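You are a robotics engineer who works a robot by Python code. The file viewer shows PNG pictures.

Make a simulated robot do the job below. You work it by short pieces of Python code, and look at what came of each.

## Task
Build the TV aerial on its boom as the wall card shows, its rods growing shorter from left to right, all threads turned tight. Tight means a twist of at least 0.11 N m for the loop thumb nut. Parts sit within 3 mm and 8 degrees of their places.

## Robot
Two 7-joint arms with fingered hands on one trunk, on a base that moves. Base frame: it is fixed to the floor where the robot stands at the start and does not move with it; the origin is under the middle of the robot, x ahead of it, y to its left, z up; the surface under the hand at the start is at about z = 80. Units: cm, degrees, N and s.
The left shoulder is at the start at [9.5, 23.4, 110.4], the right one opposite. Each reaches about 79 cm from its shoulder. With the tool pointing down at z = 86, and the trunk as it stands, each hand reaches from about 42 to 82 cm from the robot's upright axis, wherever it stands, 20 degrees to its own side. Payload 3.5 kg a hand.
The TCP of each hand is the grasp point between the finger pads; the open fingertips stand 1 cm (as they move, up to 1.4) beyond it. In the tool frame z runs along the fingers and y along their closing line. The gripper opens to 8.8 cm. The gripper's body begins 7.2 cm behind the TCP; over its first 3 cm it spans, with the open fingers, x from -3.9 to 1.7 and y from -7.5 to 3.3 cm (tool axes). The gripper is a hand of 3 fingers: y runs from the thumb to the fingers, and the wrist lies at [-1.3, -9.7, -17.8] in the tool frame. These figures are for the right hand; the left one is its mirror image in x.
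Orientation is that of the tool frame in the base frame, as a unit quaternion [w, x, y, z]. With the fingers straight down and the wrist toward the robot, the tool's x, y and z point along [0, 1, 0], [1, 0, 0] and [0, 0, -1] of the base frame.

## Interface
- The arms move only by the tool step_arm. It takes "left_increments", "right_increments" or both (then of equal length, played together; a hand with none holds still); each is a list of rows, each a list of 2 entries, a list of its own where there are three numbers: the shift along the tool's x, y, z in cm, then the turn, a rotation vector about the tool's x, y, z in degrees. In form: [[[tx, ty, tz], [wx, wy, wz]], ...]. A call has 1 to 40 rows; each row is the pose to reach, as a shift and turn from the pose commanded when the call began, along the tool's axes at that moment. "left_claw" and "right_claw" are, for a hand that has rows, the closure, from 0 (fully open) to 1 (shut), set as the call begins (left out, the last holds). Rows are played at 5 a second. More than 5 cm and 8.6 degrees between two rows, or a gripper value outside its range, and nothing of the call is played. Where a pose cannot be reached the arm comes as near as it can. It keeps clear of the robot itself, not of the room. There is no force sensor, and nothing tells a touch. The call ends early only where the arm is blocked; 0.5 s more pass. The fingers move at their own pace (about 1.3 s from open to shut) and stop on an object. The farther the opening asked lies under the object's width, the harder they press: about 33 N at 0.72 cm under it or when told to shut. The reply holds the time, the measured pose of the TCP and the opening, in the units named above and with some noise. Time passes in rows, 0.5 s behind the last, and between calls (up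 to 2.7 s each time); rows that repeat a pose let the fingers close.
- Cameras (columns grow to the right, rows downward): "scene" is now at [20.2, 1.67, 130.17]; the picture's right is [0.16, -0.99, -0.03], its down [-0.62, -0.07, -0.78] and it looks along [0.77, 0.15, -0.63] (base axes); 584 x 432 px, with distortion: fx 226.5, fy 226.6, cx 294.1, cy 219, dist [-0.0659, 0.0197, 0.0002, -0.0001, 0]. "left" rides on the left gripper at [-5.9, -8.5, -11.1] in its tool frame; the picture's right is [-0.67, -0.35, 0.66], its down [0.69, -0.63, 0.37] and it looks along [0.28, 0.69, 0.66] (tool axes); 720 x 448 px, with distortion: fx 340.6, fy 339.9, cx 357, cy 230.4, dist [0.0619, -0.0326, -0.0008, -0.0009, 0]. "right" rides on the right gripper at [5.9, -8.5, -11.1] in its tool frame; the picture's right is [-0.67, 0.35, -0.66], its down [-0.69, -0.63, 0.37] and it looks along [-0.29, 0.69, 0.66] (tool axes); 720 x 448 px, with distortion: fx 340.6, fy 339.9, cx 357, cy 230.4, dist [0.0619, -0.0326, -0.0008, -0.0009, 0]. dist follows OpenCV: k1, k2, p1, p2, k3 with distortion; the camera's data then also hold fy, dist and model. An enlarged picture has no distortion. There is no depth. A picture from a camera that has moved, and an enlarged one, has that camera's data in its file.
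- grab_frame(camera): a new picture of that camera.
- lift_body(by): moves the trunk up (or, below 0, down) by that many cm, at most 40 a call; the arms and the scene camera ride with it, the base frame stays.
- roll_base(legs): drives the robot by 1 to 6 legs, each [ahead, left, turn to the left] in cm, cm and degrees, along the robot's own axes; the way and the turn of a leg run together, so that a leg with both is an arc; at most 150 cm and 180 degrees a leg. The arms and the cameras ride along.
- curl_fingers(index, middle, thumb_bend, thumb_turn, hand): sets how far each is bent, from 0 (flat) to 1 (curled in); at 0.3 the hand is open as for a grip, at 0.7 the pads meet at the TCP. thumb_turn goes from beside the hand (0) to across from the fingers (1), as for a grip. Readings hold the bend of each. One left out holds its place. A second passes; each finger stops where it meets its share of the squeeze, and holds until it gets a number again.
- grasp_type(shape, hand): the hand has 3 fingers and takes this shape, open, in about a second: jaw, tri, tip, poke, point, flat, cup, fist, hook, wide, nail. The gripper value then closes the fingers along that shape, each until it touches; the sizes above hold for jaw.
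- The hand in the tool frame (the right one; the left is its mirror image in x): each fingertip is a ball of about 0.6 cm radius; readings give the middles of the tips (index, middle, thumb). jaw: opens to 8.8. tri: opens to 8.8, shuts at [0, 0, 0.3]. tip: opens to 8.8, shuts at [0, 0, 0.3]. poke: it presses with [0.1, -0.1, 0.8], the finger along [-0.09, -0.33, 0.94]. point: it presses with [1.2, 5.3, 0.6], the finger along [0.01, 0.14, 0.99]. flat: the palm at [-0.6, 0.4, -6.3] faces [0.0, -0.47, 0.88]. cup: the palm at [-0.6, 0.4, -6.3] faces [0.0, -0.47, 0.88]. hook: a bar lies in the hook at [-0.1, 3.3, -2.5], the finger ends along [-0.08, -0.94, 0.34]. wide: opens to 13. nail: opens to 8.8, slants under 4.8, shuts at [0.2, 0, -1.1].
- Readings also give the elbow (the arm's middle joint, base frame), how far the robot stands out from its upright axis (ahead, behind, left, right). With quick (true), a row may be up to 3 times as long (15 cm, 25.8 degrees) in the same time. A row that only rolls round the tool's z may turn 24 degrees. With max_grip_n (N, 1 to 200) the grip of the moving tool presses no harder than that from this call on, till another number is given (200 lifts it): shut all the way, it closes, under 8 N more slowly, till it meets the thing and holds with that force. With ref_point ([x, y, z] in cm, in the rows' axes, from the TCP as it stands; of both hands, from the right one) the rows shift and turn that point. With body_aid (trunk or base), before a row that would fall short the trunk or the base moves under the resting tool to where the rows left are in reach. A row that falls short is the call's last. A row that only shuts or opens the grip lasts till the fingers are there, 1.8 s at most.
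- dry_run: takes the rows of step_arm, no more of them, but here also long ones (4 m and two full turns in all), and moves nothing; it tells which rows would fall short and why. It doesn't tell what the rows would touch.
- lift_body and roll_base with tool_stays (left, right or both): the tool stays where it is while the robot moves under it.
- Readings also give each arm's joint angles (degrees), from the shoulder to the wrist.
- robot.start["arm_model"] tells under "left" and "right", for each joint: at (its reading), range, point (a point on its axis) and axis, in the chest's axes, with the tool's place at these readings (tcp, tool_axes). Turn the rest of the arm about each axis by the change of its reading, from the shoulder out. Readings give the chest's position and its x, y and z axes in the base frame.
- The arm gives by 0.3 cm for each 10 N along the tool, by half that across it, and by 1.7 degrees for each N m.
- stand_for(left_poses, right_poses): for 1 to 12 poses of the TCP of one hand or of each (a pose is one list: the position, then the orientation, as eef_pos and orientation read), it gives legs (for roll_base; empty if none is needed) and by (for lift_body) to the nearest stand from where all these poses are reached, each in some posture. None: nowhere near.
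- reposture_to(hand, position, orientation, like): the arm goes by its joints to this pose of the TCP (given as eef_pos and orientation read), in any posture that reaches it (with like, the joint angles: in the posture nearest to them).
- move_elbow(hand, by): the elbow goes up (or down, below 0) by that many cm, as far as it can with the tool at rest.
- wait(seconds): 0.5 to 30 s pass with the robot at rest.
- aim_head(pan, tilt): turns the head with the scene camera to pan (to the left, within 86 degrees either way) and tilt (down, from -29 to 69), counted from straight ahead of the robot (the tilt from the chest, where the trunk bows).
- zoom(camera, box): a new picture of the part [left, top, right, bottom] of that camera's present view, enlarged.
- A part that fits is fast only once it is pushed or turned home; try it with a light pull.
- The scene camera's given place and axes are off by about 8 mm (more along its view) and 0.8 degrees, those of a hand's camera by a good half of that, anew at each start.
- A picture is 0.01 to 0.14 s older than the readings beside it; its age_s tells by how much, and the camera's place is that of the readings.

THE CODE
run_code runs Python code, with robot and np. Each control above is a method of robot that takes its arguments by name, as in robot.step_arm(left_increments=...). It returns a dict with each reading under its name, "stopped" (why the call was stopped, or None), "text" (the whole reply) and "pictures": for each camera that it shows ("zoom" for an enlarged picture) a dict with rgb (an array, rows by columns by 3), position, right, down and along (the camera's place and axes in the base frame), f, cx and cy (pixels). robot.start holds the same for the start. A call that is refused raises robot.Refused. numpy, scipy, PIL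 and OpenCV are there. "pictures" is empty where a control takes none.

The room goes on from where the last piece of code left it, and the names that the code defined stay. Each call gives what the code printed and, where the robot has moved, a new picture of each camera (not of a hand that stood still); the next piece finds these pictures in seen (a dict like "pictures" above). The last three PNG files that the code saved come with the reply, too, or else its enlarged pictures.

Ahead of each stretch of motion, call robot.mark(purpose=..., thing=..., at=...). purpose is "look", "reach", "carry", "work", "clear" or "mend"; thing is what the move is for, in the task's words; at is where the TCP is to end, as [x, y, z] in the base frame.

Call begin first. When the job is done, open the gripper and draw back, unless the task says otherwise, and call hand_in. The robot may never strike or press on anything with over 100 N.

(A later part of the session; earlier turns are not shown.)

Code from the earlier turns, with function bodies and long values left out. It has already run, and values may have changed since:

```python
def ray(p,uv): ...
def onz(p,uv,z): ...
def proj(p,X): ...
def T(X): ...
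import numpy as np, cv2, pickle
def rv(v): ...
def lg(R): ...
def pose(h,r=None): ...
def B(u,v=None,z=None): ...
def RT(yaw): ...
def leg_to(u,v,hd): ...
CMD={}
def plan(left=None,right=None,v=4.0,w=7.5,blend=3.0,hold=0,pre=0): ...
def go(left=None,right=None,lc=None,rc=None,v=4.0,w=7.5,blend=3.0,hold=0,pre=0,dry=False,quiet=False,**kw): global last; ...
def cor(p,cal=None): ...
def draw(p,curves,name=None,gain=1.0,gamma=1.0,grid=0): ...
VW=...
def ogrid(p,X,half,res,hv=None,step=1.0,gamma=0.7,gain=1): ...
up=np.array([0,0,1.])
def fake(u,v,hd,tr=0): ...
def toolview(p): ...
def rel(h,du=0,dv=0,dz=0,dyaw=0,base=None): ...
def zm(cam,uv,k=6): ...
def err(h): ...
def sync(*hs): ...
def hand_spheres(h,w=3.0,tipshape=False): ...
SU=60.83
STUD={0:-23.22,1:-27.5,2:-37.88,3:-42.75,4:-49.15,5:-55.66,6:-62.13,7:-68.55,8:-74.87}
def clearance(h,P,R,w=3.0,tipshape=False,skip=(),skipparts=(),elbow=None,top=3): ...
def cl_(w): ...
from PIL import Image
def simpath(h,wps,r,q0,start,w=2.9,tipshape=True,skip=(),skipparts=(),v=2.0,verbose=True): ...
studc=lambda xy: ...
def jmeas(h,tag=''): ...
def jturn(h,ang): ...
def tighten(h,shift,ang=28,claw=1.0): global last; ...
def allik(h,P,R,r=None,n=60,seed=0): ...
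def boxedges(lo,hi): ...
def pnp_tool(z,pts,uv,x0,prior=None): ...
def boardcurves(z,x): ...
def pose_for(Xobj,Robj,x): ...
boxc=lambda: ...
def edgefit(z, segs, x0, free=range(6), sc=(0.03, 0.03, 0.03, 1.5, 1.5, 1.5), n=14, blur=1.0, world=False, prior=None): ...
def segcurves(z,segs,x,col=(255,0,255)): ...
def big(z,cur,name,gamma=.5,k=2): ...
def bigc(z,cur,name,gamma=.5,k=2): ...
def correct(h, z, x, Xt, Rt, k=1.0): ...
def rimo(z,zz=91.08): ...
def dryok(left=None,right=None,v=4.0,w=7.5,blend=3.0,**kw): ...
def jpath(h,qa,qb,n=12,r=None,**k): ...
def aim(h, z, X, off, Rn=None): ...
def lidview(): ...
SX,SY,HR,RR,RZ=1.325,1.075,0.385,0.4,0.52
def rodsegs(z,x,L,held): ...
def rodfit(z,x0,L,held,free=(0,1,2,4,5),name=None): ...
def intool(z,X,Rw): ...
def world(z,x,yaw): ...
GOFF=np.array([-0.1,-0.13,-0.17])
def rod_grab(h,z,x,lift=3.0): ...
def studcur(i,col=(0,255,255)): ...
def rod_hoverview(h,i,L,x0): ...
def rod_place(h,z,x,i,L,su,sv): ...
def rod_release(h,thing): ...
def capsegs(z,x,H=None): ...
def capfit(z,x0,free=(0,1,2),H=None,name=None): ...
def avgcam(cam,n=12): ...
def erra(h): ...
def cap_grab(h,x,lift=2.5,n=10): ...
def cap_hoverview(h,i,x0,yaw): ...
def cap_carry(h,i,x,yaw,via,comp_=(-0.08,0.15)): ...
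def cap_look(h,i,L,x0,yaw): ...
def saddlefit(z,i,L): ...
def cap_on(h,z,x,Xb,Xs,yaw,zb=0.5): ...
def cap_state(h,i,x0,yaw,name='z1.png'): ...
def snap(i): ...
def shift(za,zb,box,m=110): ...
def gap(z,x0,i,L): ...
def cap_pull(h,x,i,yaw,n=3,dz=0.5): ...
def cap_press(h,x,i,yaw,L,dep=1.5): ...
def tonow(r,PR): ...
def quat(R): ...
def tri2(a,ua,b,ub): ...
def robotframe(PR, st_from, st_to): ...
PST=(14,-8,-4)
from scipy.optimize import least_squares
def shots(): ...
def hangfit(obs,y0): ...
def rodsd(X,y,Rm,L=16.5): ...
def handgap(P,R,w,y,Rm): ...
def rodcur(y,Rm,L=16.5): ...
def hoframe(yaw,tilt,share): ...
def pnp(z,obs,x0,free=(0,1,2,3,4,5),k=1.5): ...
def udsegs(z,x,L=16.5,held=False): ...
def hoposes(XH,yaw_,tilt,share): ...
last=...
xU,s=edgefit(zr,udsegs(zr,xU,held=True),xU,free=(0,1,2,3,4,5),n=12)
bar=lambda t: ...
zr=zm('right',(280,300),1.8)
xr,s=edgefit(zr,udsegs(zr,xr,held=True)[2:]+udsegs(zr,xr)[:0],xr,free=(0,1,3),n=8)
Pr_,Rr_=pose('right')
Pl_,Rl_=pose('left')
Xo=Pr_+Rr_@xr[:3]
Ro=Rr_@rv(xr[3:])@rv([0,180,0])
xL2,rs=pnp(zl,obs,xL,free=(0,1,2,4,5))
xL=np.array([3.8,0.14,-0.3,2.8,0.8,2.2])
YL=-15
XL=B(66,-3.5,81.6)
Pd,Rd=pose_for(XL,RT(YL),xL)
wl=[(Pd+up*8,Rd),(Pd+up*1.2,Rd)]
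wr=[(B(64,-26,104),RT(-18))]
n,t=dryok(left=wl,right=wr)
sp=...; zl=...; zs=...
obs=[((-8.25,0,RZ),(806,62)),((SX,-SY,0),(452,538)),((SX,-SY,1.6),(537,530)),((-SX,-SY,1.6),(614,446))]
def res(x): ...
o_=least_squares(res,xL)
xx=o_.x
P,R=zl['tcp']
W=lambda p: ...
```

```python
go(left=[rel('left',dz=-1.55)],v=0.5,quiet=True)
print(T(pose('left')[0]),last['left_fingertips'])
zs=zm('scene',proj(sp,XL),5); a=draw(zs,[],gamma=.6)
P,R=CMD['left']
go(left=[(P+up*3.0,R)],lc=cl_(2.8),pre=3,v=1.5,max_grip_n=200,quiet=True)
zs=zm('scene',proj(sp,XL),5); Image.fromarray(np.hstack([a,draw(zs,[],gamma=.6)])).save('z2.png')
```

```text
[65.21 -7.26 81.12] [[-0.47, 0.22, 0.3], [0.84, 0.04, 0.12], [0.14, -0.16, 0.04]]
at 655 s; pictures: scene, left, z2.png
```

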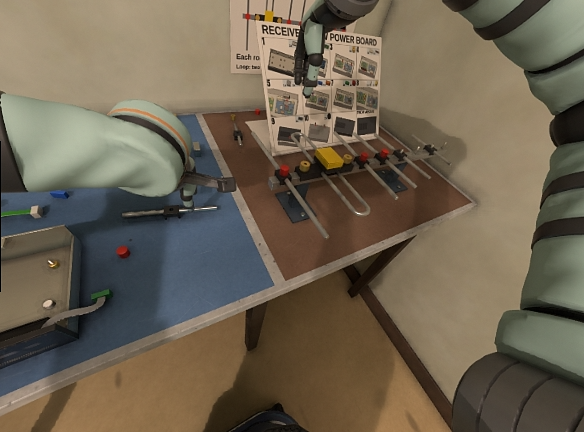

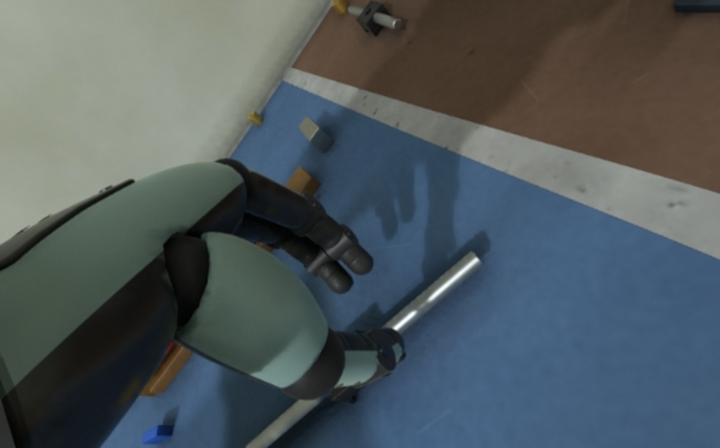

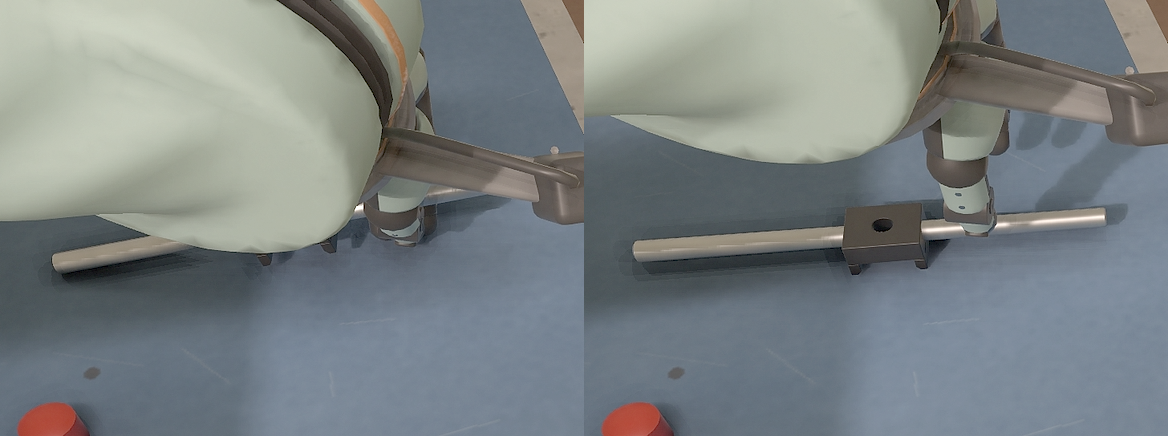

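```python
cs=cor(zs); XRg=onz(cs,(299,224),81.6); ea=onz(cs,(52,251),81.08); eb=onz(cs,(520,217),81.08); d=T(ea-eb); YR=float(np.degrees(np.arctan2(d[1],d[0]))-90); print(T(XRg),YR,np.linalg.norm(d))
Rr=RT(YR); Pr=XRg-Rr@GOFF
P,R=CMD['left']
wl=[(P+up*7+B(0,2,0),R),(B(62,12,98),RT(-5)),(B(58,27,103),RT(0))]
wr=[(B(64.5,-24,103),RT(-18)),(Pr+up*14+B(0,-5,0),Rr),(Pr+up*7,Rr),(Pr+up*2.1,Rr)]
pl=plan(left=wl,right=wr,v=3.0); 
C1,r1,n1=hand_spheres('left',3,False); C2,r2,n2=hand_spheres('right',3.4,False)
print('gap between hands',[round(float((np.linalg.norm((a[0]+C1@a[1].T)[:,None]-(b[0]+C2@b[1].T)[None],axis=2)-r1[:,None]-r2[None]).min()),1) for a,b in zip(pl['left'],pl['right'])])
print(dryok(left=wl,right=wr,v=3.0))
```

```text
[65.77 -3.47 81.6 ] -11.9115664922913 16.363183228261445
gap between hands [10.8, 8.1, 5.1, 3.9, 3.9, 4.3, 3.8, 3.9, 4.7, 6.4, 8.0, 9.8, 12.2, 15.6, 18.6, 19.6]
(16, 'every row is in reach')
at 655 s; pictures: scene
```

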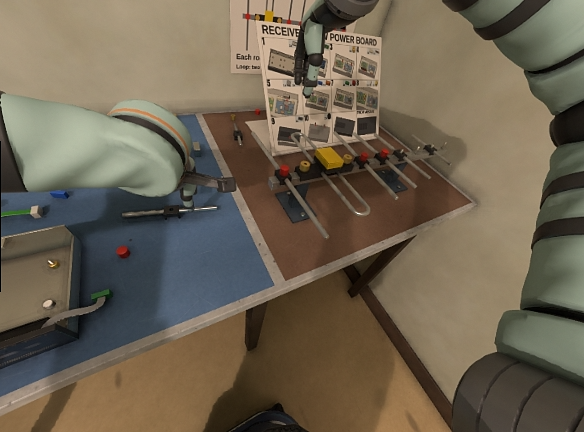

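```python
wl=[(P+up*4+B(0,4,0),R),(B(62,16,95),RT(-5)),(B(58,33,103),RT(0))]
pl=plan(left=wl,right=wr,v=3.0); g_=min(float((np.linalg.norm((a[0]+C1@a[1].T)[:,None]-(b[0]+C2@b[1].T)[None],axis=2)-r1[:,None]-r2[None]).min()) for a,b in zip(pl['left'],pl['right'])); print(g_)
simpath('left',wl,last,last['left_joint angles'],CMD['left'],w=3,tipshape=False)
n,t=dryok(left=wl,right=wr,v=3.0); print(t)
if t.startswith('every') and g_>5:
    robot.mark(purpose='reach',thing='16.5 cm rod',at=[float(v) for v in Pr])
    go(left=wl,right=wr,v=3.0,rc=cl_(3.4),max_grip_n=200)
    z=zm('right',(315,300),2.5); x,s=rodfit(z,intool(z,XRg,Rr),16.5,False,free=(0,1,5)); print(x,s,world(z,x,0))
    x2,s2=edgefit(z,rodsegs(z,x,16.5,False),x,free=(0,1,2,5),n=12); print(x2,s2); bigc(z,segcurves(z,rodsegs(z,x2,16.5,False),x2),'z1.png',gamma=.5,k=1.5)
```

```text
8.191666194687048
left short 0.0 margin 23 q [147.0, 103.0, -93.0, 113.0, 125.0, -97.0, 70.0] elb [ 27.  50. 110.] []
every row is in reach
t=659.2 stop=None
 left: T=[ 58.11  32.98 103.06] rot=[-0.1 -0.3 -0.4] w=2.81 q=[146, 103, -91, 113, 126, -98, 70] elb=[ 27.  51. 110.]
 right: T=[65.83 -3.39 83.56] rot=[ -0.   -0.3 -11.8] w=3.39 q=[121, 46, -87, 103, -145, 101, -113] elb=[ 48. -30. 106.]
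 base T=[5.29 0.3 ] hd=15.1 chest=[14.01  0.53 97.82] cx=[0.8957, 0.2415, -0.3735] travel=[-7.5, 38.0] out=[65.7, 26.3, 57.5, 36.4]
  err left [ 0.11 -0.02  0.06] [-0.12 -0.34 -0.37]
  err right [-0.09  0.    0.03] [-0.07 -0.25  0.15]
[ 0.04 -0.01  1.95  0.14  0.14  0.45] 8.123966406121546 (array([66.08, -3.33, 81.6 ]), array([  0.  ,  -0.  , -12.18]))
[ 0.04 -0.01  1.96  0.14  0.14  0.46] 8.149464680732963
at 659 s; pictures: scene, right, left, z1.png
```

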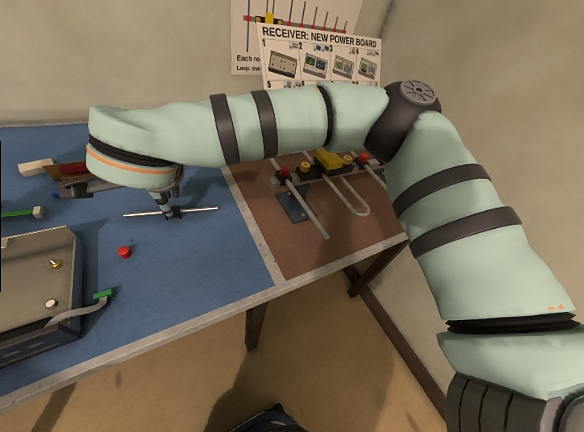

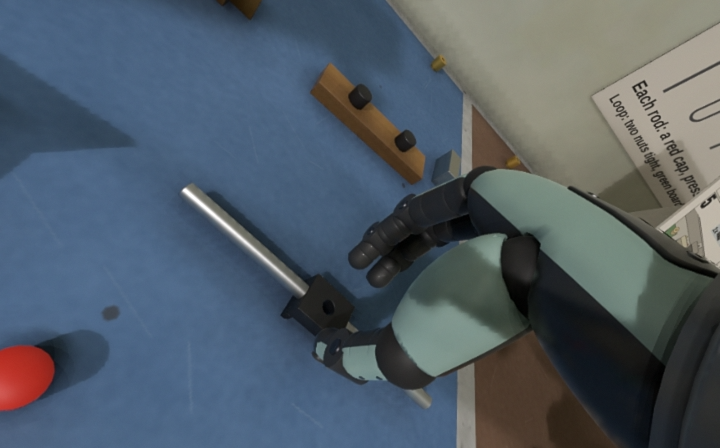

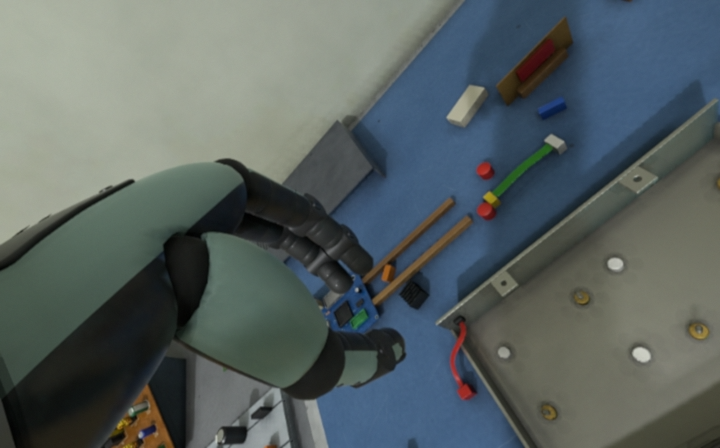

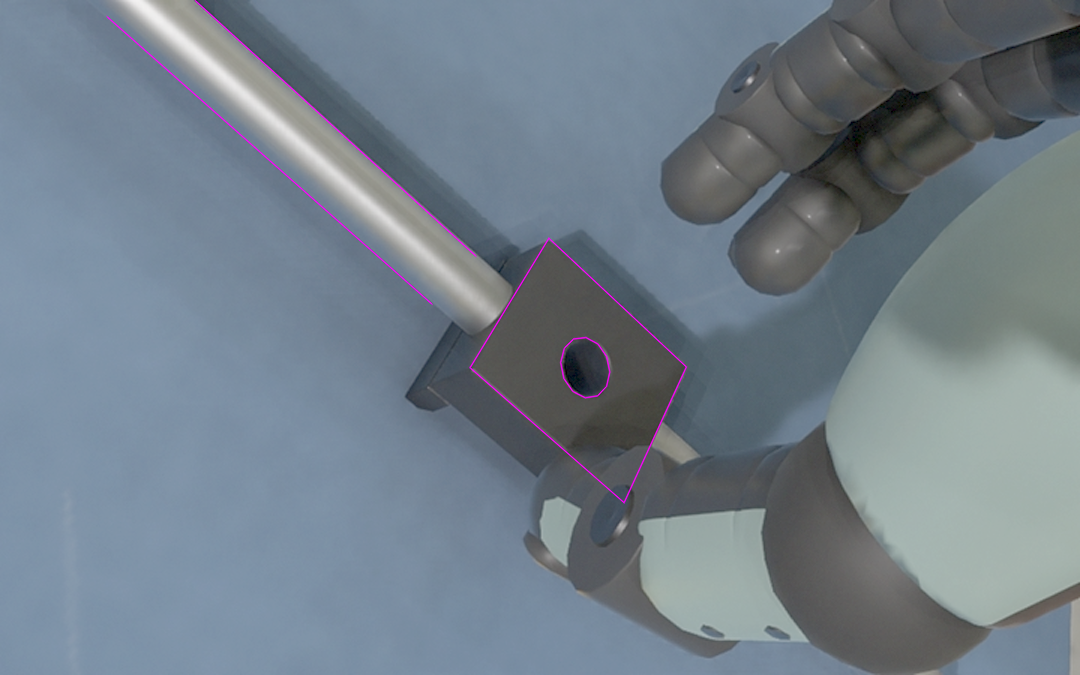

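```python
VW['LT']=zm('left',(480,200),4)
rod_grab('right',z,x2)
z=zm('right',(315,305),2.5); RX,s=rodfit(z,np.r_[GOFF,0,0,0],16.5,True,name='z1.png'); print(RX,s,world(z,RX,0))
x_,y_,h_=last['robot x, y, heading']; now=tuple(T([x_,y_,0])[:2])+(h_,)
rP=fake(*PST,-10)
pre6=robotframe((B(59,-58,100),RT(-80)),PST,now); print(T(pre6[0]),T(robotframe(CMD['left'],now,PST)[0]))
P,R=CMD['right']; wr=[(P+up*8,R),(B(68,-14,99),RT(-30)),pre6]
simpath('right',wr,last,last['right_joint angles'],CMD['right'],w=2.2,tipshape=False); print(dryok(right=wr))
```

```text
[[0.47, 1.29, 0.33], [-1.03, 1.34, 0.29], [-0.01, -1.71, 0.13]] 1.82
[-0.21 -0.19 -0.15  0.    0.75  0.12] 7.390665549552194 (array([65.95, -3.54, 84.39]), array([  0.46,   0.03, -12.36]))
[ 64.17 -32.22 100.  ] [ 74.51   5.65 103.  ]
right short 0.0 margin 19 q [143.0, 79.0, -100.0, 98.0, -145.0, 131.0, -127.0] elb [ 37. -43. 114.] []
(12, 'every row is in reach')
at 663 s; pictures: scene, right, z1.png
```

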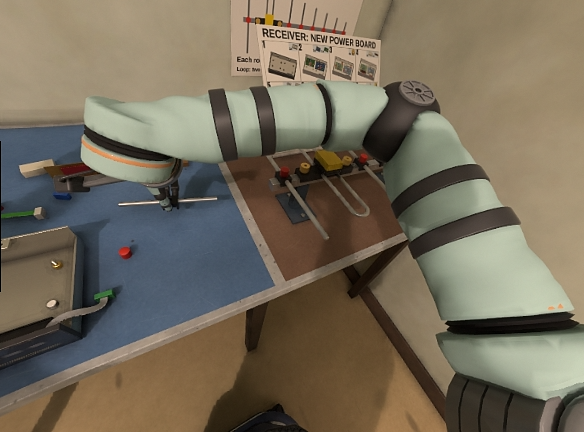

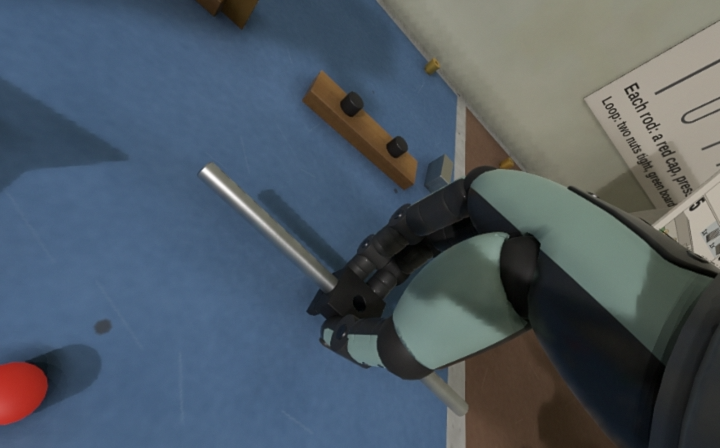

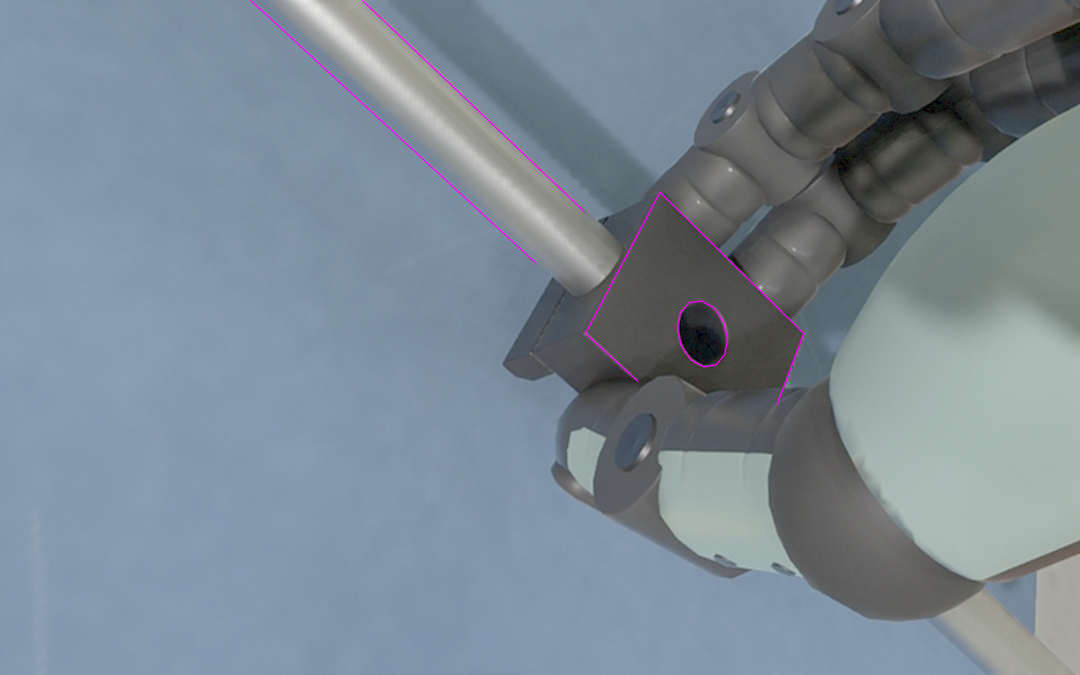

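```python
robot.mark(purpose='carry',thing='16.5 cm rod',at=[float(v) for v in B(SU,STUD[6],89.7)])
go(right=wr,quiet=True)
last=robot.roll_base(legs=[leg_to(*PST)]); sync()
def rodsegs2(z,x,L):
    return rodsegs(z,x,L,True)+[((SX,-SY,0),(SX,-SY,1.6)),((SX,-SY,1.6),(SX,0.3,1.6)),((SX,-SY,1.6),(1.08,-SY,1.6)),((SX,-SY,0.97),(SX,0.0,0.97))]
def heldfit(z,x0,L):
    x,s=rodfit(z,x0,L,True); x,s=edgefit(z,rodsegs2(z,x,L),x,free=(0,1,2,3,4,5),n=14); return x,s
z=zm('right',(315,305),2.5); RX,s=heldfit(z,RX,16.5); print(RX,s)
Ph6,Rh6=pose_for(B(SU,STUD[6]+0.15,93.0),RT(-90),RX*np.array([1,1,1,0.6,1,1]))
wp=[(Ph6+up*3,Rh6),(Ph6,Rh6)]
n,t=dryok(right=wp+[(Ph6-up*3.4,Rh6)]); print(t)
if t.startswith('every'):
    go(right=wp,v=2.5,blend=1.5)
    z=zm('right',(320,305),3.2); RX,s=heldfit(z,RX,16.5); print(RX,s,world(z,RX,-90))
    bigc(z,segcurves(z,rodsegs2(z,RX,16.5),RX)+studcur(6),'z1.png',k=1.5,gamma=.5)
    sp=cor(dict(robot.grab_frame(camera='scene')['pictures']['scene'],cam='scene')); zs=zm('scene',proj(sp,B(SU,STUD[6],91)),14)
    bigc(zs,studcur(6),'z2.png',k=2,gamma=.5)
```

```text
[-0.2  -0.17 -0.08  1.4   2.13 -0.12] 8.96977132117868
every row is in reach
t=669.3 stop=None
 left: T=[ 74.51   5.61 103.13] rot=[ -0.1  -0.3 -19.6] w=2.81 q=[146, 103, -91, 113, 125, -97, 70] elb=[ 51.  32. 111.]
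 right: T=[ 60.98 -62.13  92.93] rot=[ -2.4   0.2 -90. ] w=1.58 q=[133, 76, -102, 91, -145, 125, -117] elb=[ 32. -59. 112.]
 base T=[13.82 -8.01] hd=-3.9 chest=[ 21.97 -10.67  98.07] cx=[0.9269, -0.0667, -0.3693] travel=[-7.7, 37.8] out=[66.6, 26.4, 57.5, 50.2]
  err right [-0.05  0.02  0.02] [-0.01 -0.17  0.07]
[-0.16 -0.2  -0.08  0.35  0.97  1.38] 8.319909830365486 (array([ 60.77, -61.96,  92.88]), array([-0.63,  0.91, -1.47]))
at 669 s; pictures: scene, right, left, z1.png, z2.png
```

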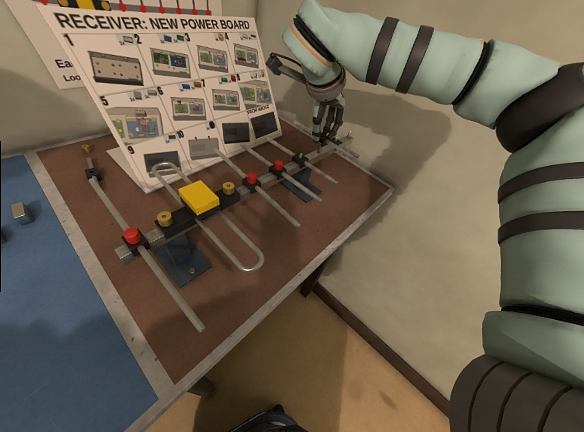

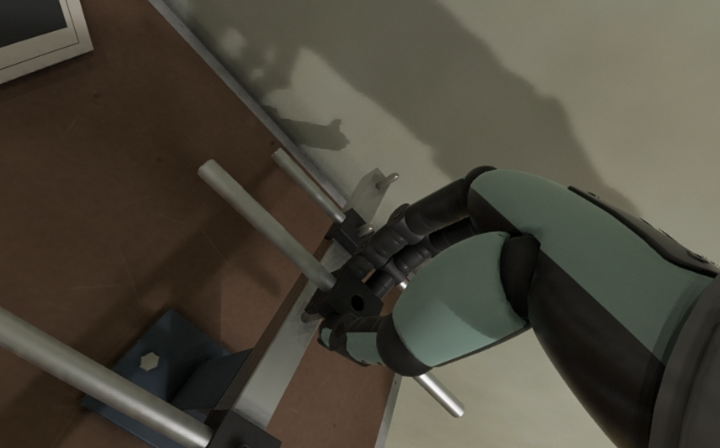

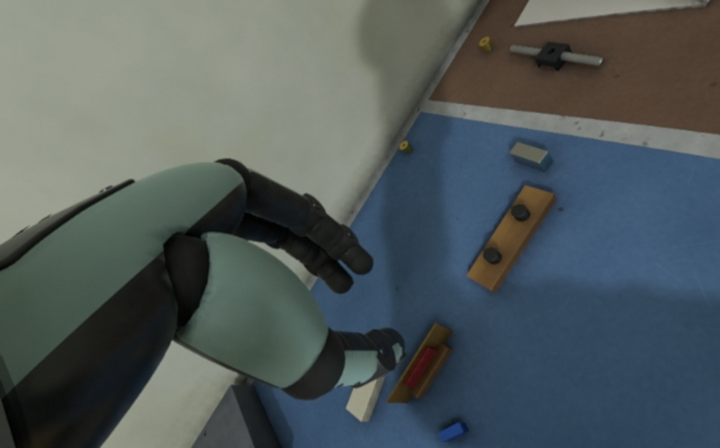

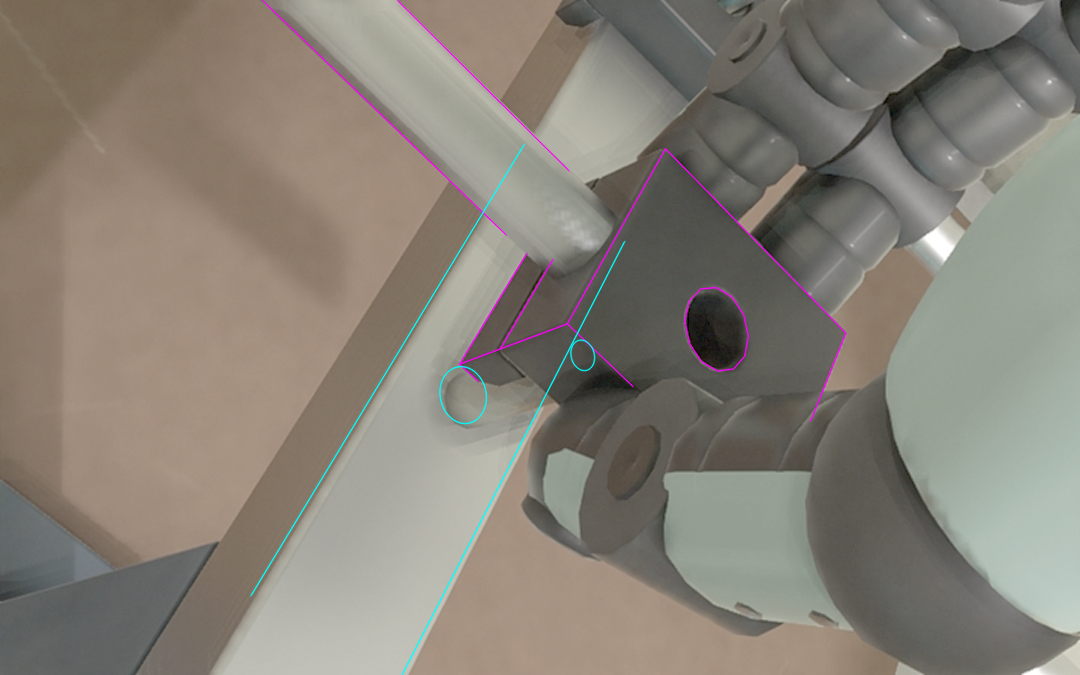

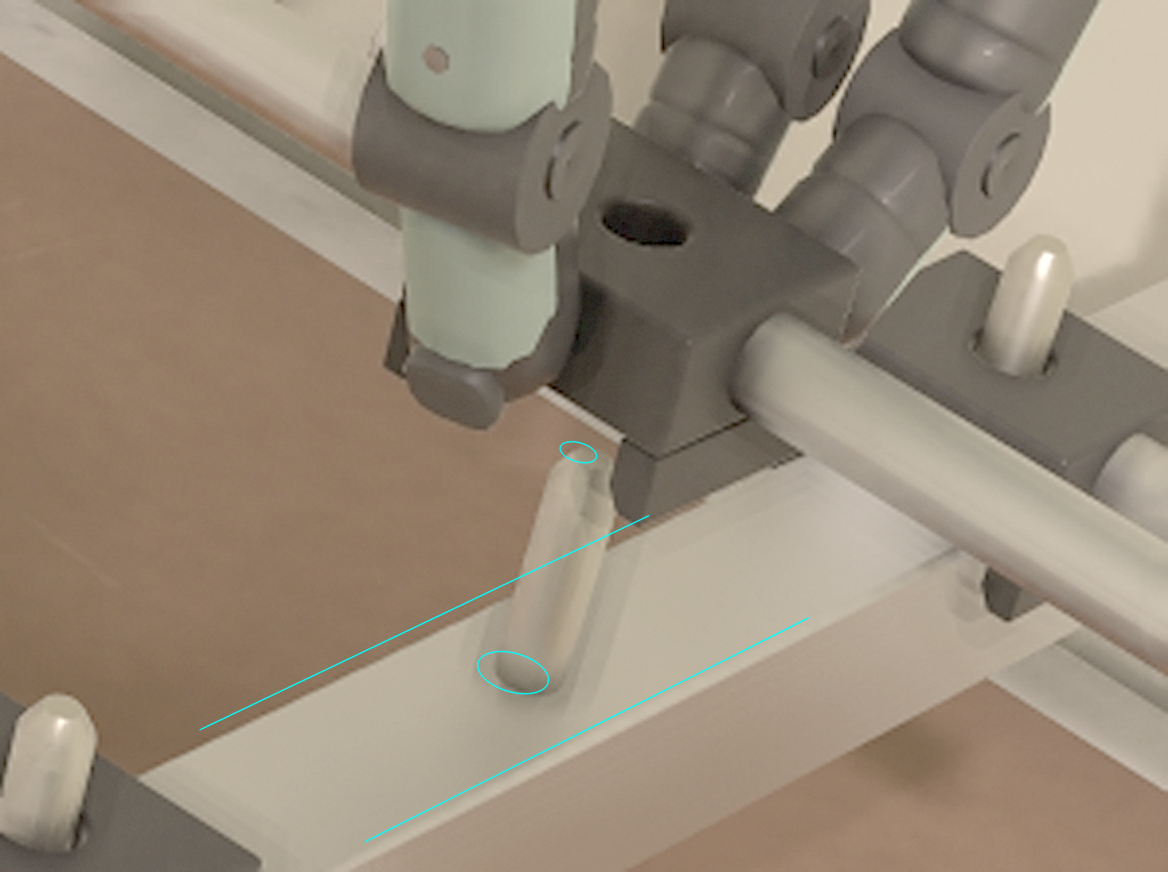

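```python
def lat(p,uv_stud,z_stud,uv_hole,z_hole):
    c=cor(p); o,d1=ray(c,uv_stud); _,d2=ray(c,uv_hole); S=o+d1*(z_stud-o[2])/d1[2]; H=o+d2*(z_hole-o[2])/d2[2]
    a=T(d1)[:2]; a/=np.linalg.norm(a); n=np.array([-a[1],a[0]]); return n,float(T(S-H)[:2]@n),float(T(S-H)[:2]@a)
def prof(p,X,half=0.8):
    # grey profile across a vertical stud at point X (world), along the horizontal direction square to the line of sight
    c=cor(p); a=X-c['position']; n=np.cross(up,a); n/=np.linalg.norm(n); t=np.arange(-half,half,0.01)
    im=cv2.GaussianBlur(np.asarray(p['rgb']).astype(np.float32),(0,0),0.8); out=0
    for dz in np.arange(-0.15,0.16,0.05):
        uv=proj(c,X+up*dz+t[:,None]*n).astype(np.float32); out=out+cv2.remap(im,uv[:,:1],uv[:,1:],cv2.INTER_LINEAR)[:,0]
    return t,out/7,n
Image.fromarray(ogrid(cor(z),B(SU,STUD[6],88.87),1.6,0.004,step=.5,gamma=.6)).save('z1.png')
print('scene base',lat(zs,(529/2,674/2),88.87,(646/2,223/2),92.9)); print('scene tip',lat(zs,(589/2,448/2),90.9,(646/2,223/2),92.9))
# rectified side view of the stud from the scene camera
def sideview(p,X,half=1.6,zr=(-0.8,4.8),res=0.008):
    c=cor(p); a=X-c['position']; n=np.cross(a,up); n/=np.linalg.norm(n)
    tt,zz=np.meshgrid(np.arange(-half,half,res),np.arange(zr[1],zr[0],-res)); uv=proj(c,(X+tt[...,None]*n+zz[...,None]*up).reshape(-1,3)).reshape(tt.shape+(2,)).astype(np.float32)
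    im=cv2.remap(np.asarray(p['rgb']),uv[...,0],uv[...,1],cv2.INTER_CUBIC); im=np.clip(255*(im/255.)**0.55,0,255).astype(np.uint8).copy()
    for t in np.arange(-1.5,1.51,0.1):
        x=int(round((t+half)/res))
        for y in range(10,im.shape[0],40): cv2.circle(im,(x,y),1,(255,0,255) if abs(t)<.01 else ((255,255,0) if abs(round(t*10))%5==0 else (0,200,255)),-1)
    print('right in view =',T(n).round(2)); return im
Image.fromarray(np.hstack([sideview(zs,B(SU,STUD[6],88.87)),sideview(z,B(SU,STUD[6],88.87))])).save('z2.png')
```

```text
scene base (array([0.87, 0.5 ]), -0.1310265400977953, 0.07134932982909752)
scene tip (array([0.87, 0.5 ]), -0.07389449637480919, 0.13437297852079527)
right in view = [-0.87 -0.5   0.  ]
right in view = [-0.79  0.61  0.  ]
at 669 s; pictures: z1.png, z2.png
```

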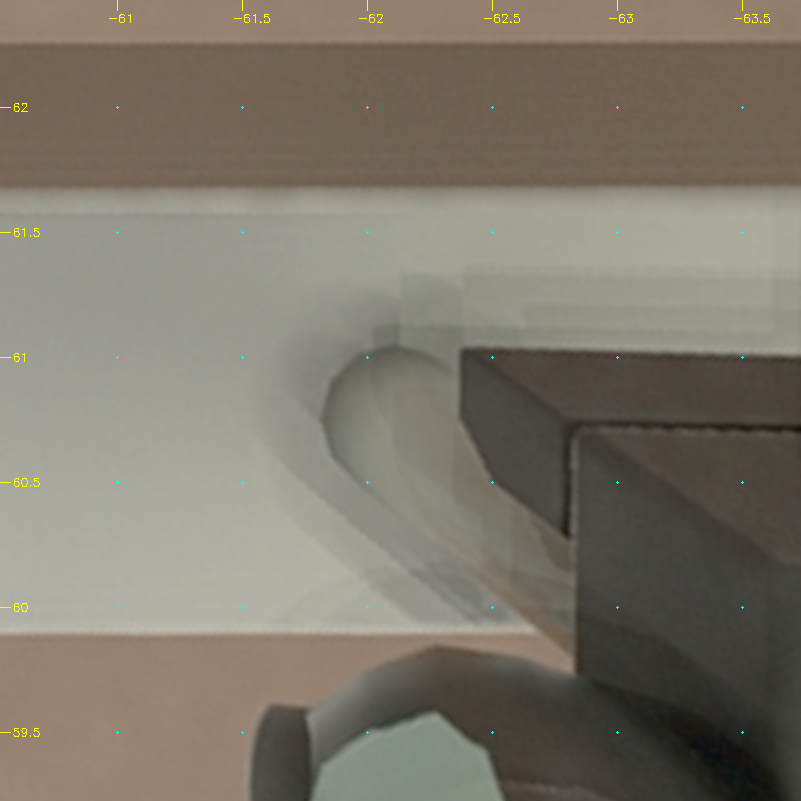

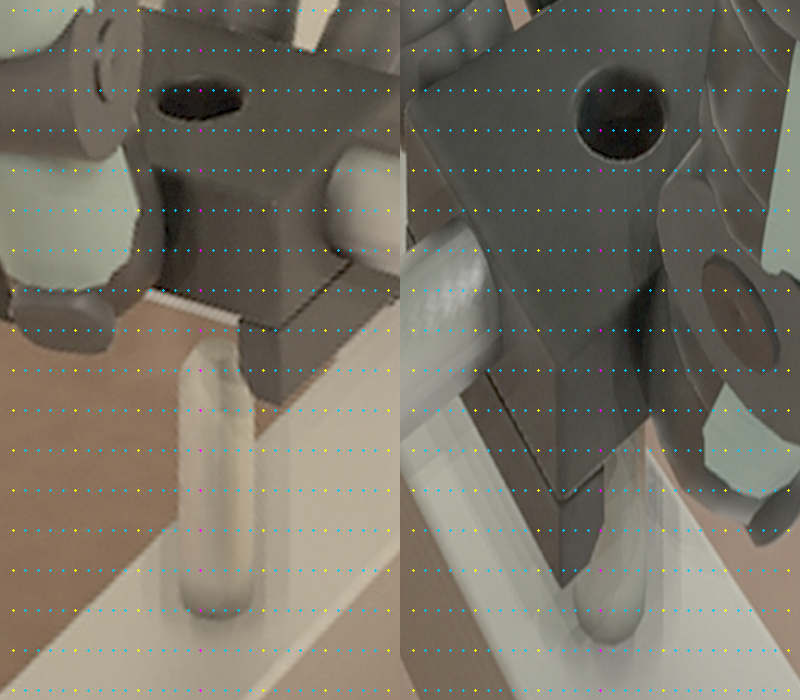

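```python
def nudge(h,x,du=0,dv=0,dz=0,rot=(0,0,0),about=(0,0,1.0)):
    # shift the held part; rot = degrees about u, v, up, around a point of the part
    P,R=CMD[h]; b=x[:3]+rv(x[3:])@np.array(about,float); Rn=rv(B(*rot))@R; return (P+R@b+B(du,dv,dz)-Rn@b,Rn)
def twoviews(i,L,x0,name='z2.png'):
    z=zm('right',(320,305),3.2); x,s=heldfit(z,x0,L); print(x,round(s,1),world(z,x,-90),'err',T(err('right')[0]))
    sp=cor(dict(robot.grab_frame(camera='scene')['pictures']['scene'],cam='scene')); zs=zm('scene',proj(sp,B(SU,STUD[i],91)),14)
    Image.fromarray(np.hstack([sideview(zs,B(SU,STUD[i],88.87)),sideview(z,B(SU,STUD[i],88.87))])).save(name); return z,zs,x
go(right=[nudge('right',RX,0,-0.19,-0.7,rot=(0,-1.4,0.8))],v=0.4,quiet=True)
z,zs,RX=twoviews(6,16.5,RX); zprev=z
```

```text
[-0.16 -0.23 -0.11  0.87 -0.01  2.33] 8.1 (array([ 60.85, -62.  ,  92.19]), array([-0.24,  0.87, -1.53])) err [ 0.01  0.11 -0.13]
right in view = [-0.87 -0.5   0.  ]
right in view = [-0.81  0.59  0.  ]
at 671 s; pictures: scene, right, z2.png
```

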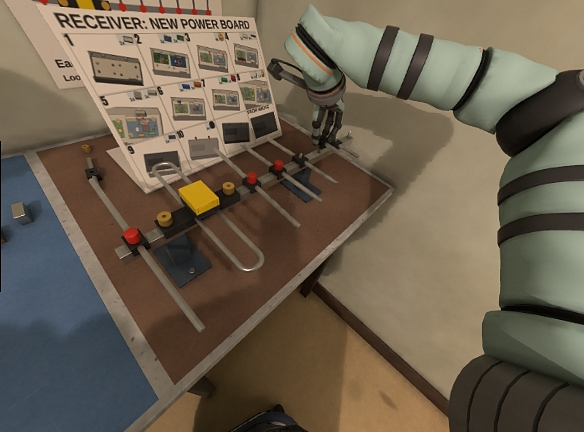

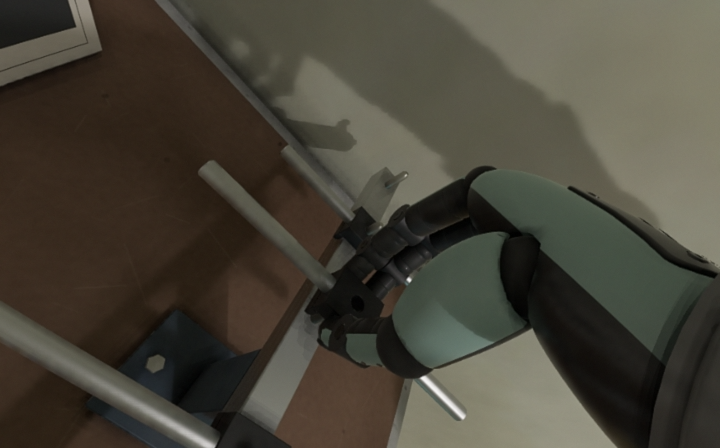

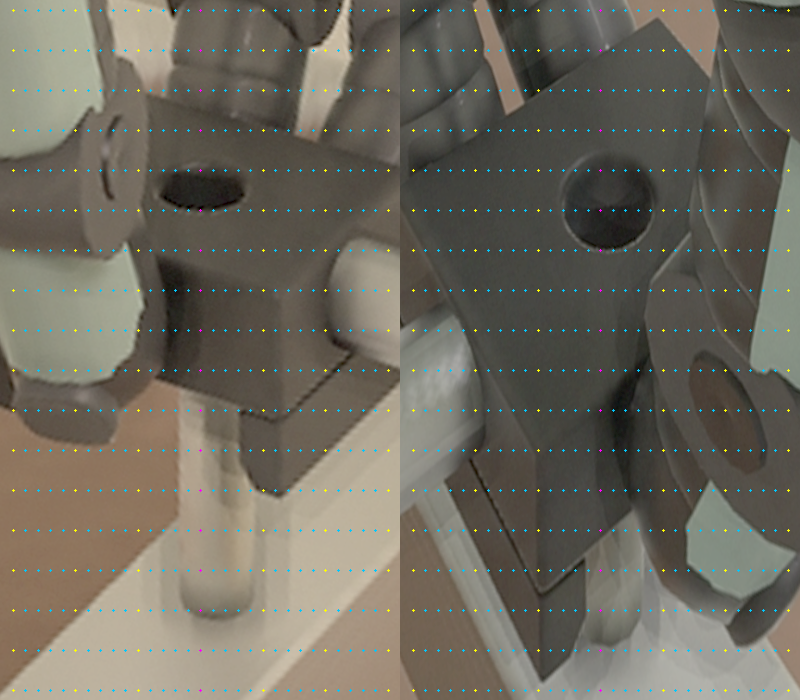

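```python
a=nudge('right',RX,-0.05,-0.09,-0.1); go(right=[a,(a[0]-up*0.5,a[1])],v=0.2,blend=0.05,quiet=True)
z,zs,RX2=twoviews(6,16.5,RX)
d=np.abs(np.asarray(z['rgb']).astype(int)-np.asarray(zprev['rgb']).astype(int)).max(2); Image.fromarray(np.hstack([draw(z,[],gamma=.5),np.repeat(np.clip(d*4,0,255).astype(np.uint8)[...,None],3,2)])).save('z1.png')
```

```text
[-0.19 -0.18 -0.09  1.93  2.1   1.74] 7.5 (array([ 60.74, -62.24,  91.69]), array([ 1.4 , -0.9 , -0.92])) err [-0.03  0.01 -0.01]
right in view = [-0.87 -0.5   0.  ]
right in view = [-0.8   0.59  0.  ]
at 672 s; pictures: scene, right, z2.png, z1.png
```

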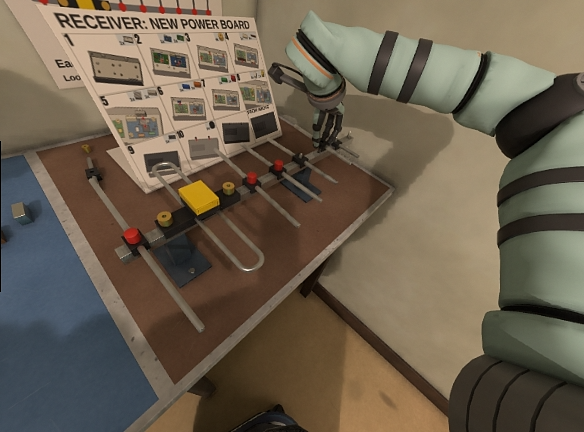

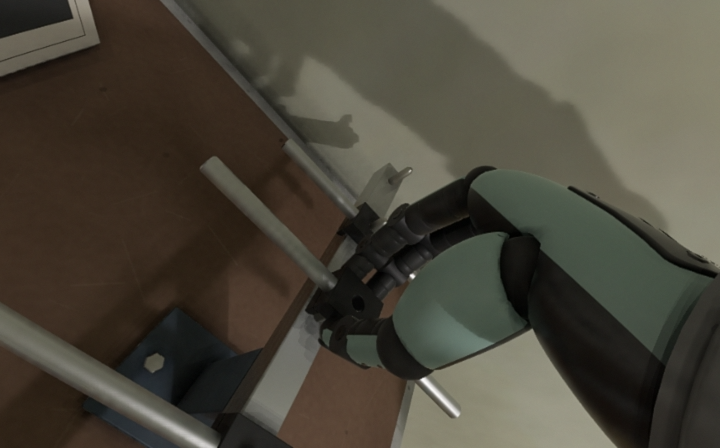

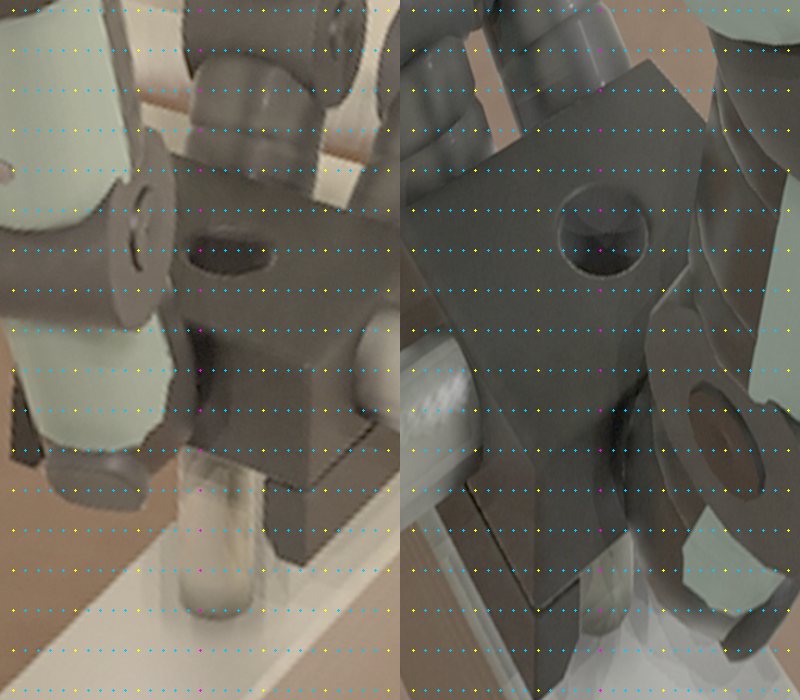

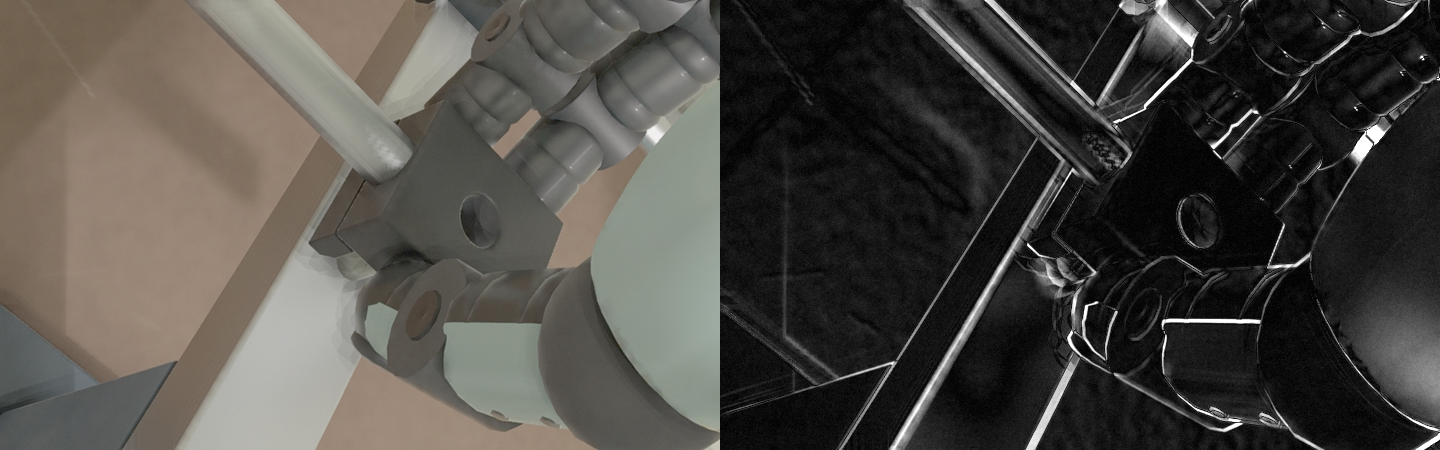

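```python
zprev=z
a=nudge('right',RX2,0.08,0.03,0); go(right=[a,(a[0]-up*0.4,a[1])],v=0.15,blend=0.03,quiet=True)
z,zs,RX2=twoviews(6,16.5,RX2)
d=np.abs(np.asarray(z['rgb']).astype(int)-np.asarray(zprev['rgb']).astype(int)).max(2); Image.fromarray(np.hstack([draw(z,[],gamma=.5),np.repeat(np.clip(d*4,0,255).astype(np.uint8)[...,None],3,2)])).save('z1.png')
```

```text
[-0.24 -0.18 -0.09  2.04 -0.23 -0.83] 7.1 (array([ 60.86, -62.09,  91.16]), array([0.86, 1.36, 1.59])) err [ 0.06  0.13 -0.14]
right in view = [-0.86 -0.5   0.  ]
right in view = [-0.8  0.6  0. ]
at 674 s; pictures: scene, right, z2.png, z1.png
```

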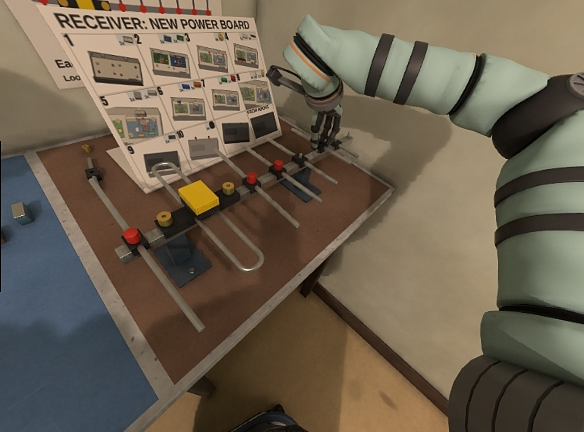

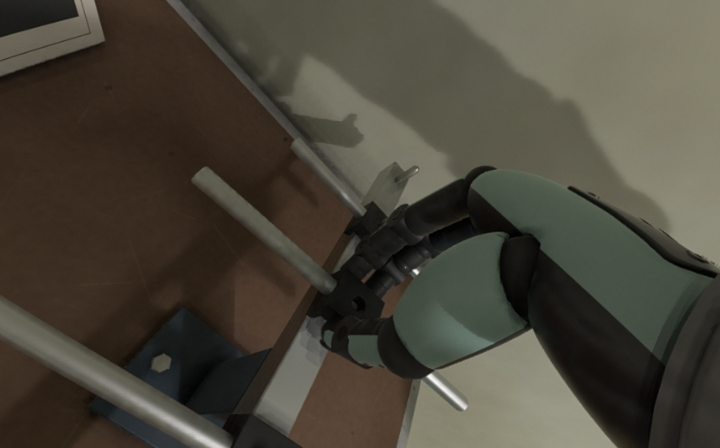

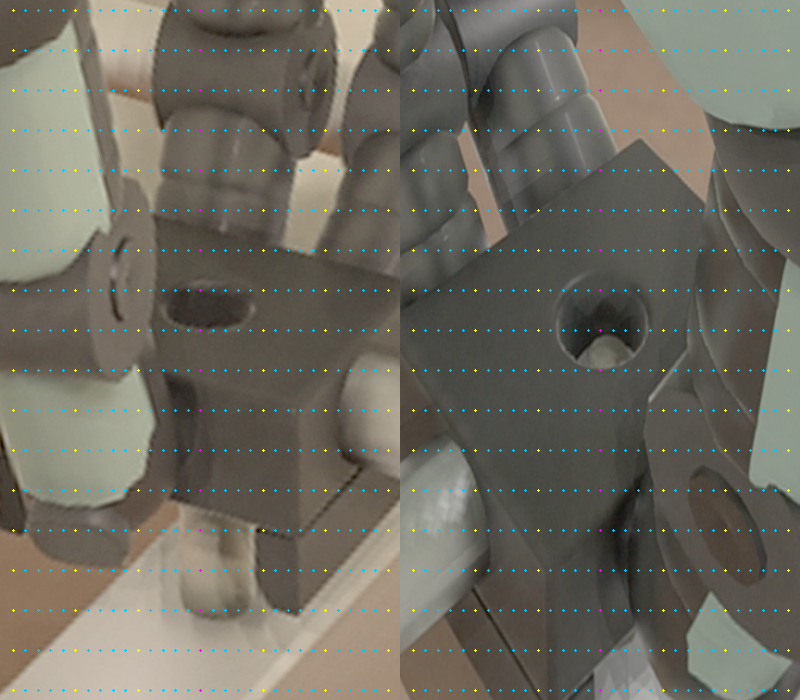

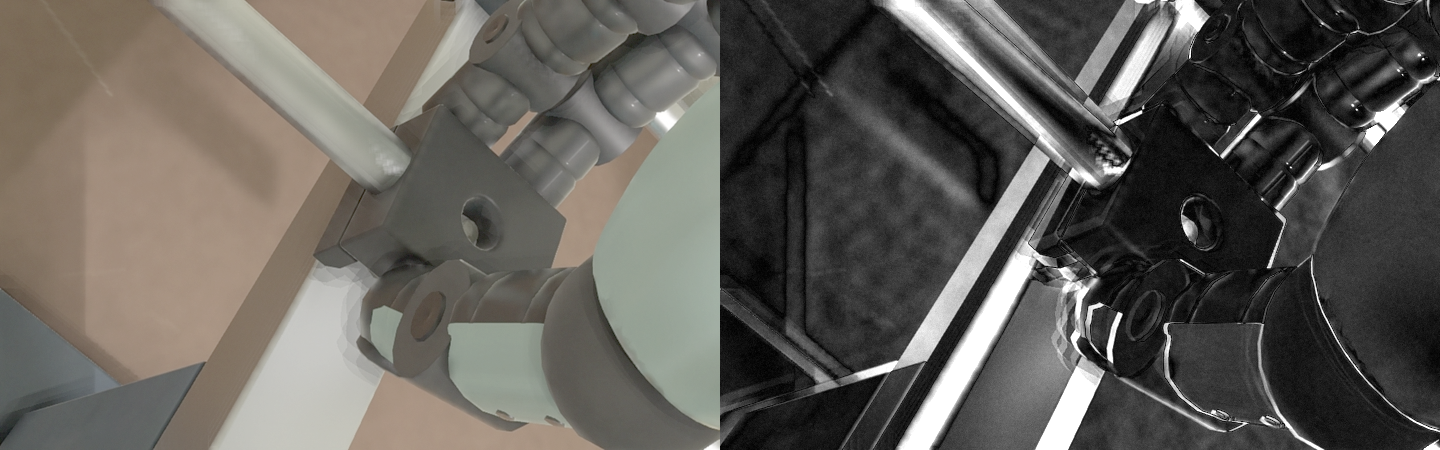

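```python
zprev=z
a=nudge('right',RX2,-0.04,-0.02,-0.3,rot=(0,0,-0.7)); go(right=[a,(a[0]-up*0.95,a[1])],v=0.4,blend=0.05,quiet=True)
z,zs,RX2=twoviews(6,16.5,RX2); bigc(z,[],'z1.png',k=1.5,gamma=.5); print(last['right_fingertips'])
```

```text
[-0.2  -0.22 -0.1   1.12 -0.21  2.12] 7.7 (array([ 60.86, -61.99,  90.  ]), array([-0.01,  1.27, -1.75])) err [ 0.07  0.22 -0.06]
right in view = [-0.87 -0.5   0.  ]
right in view = [-0.8  0.6  0. ]
[[0.44, 1.27, 0.37], [-0.93, 1.33, 0.36], [0.14, -1.82, 0.24]]
at 676 s; pictures: scene, right, z2.png, z1.png
```

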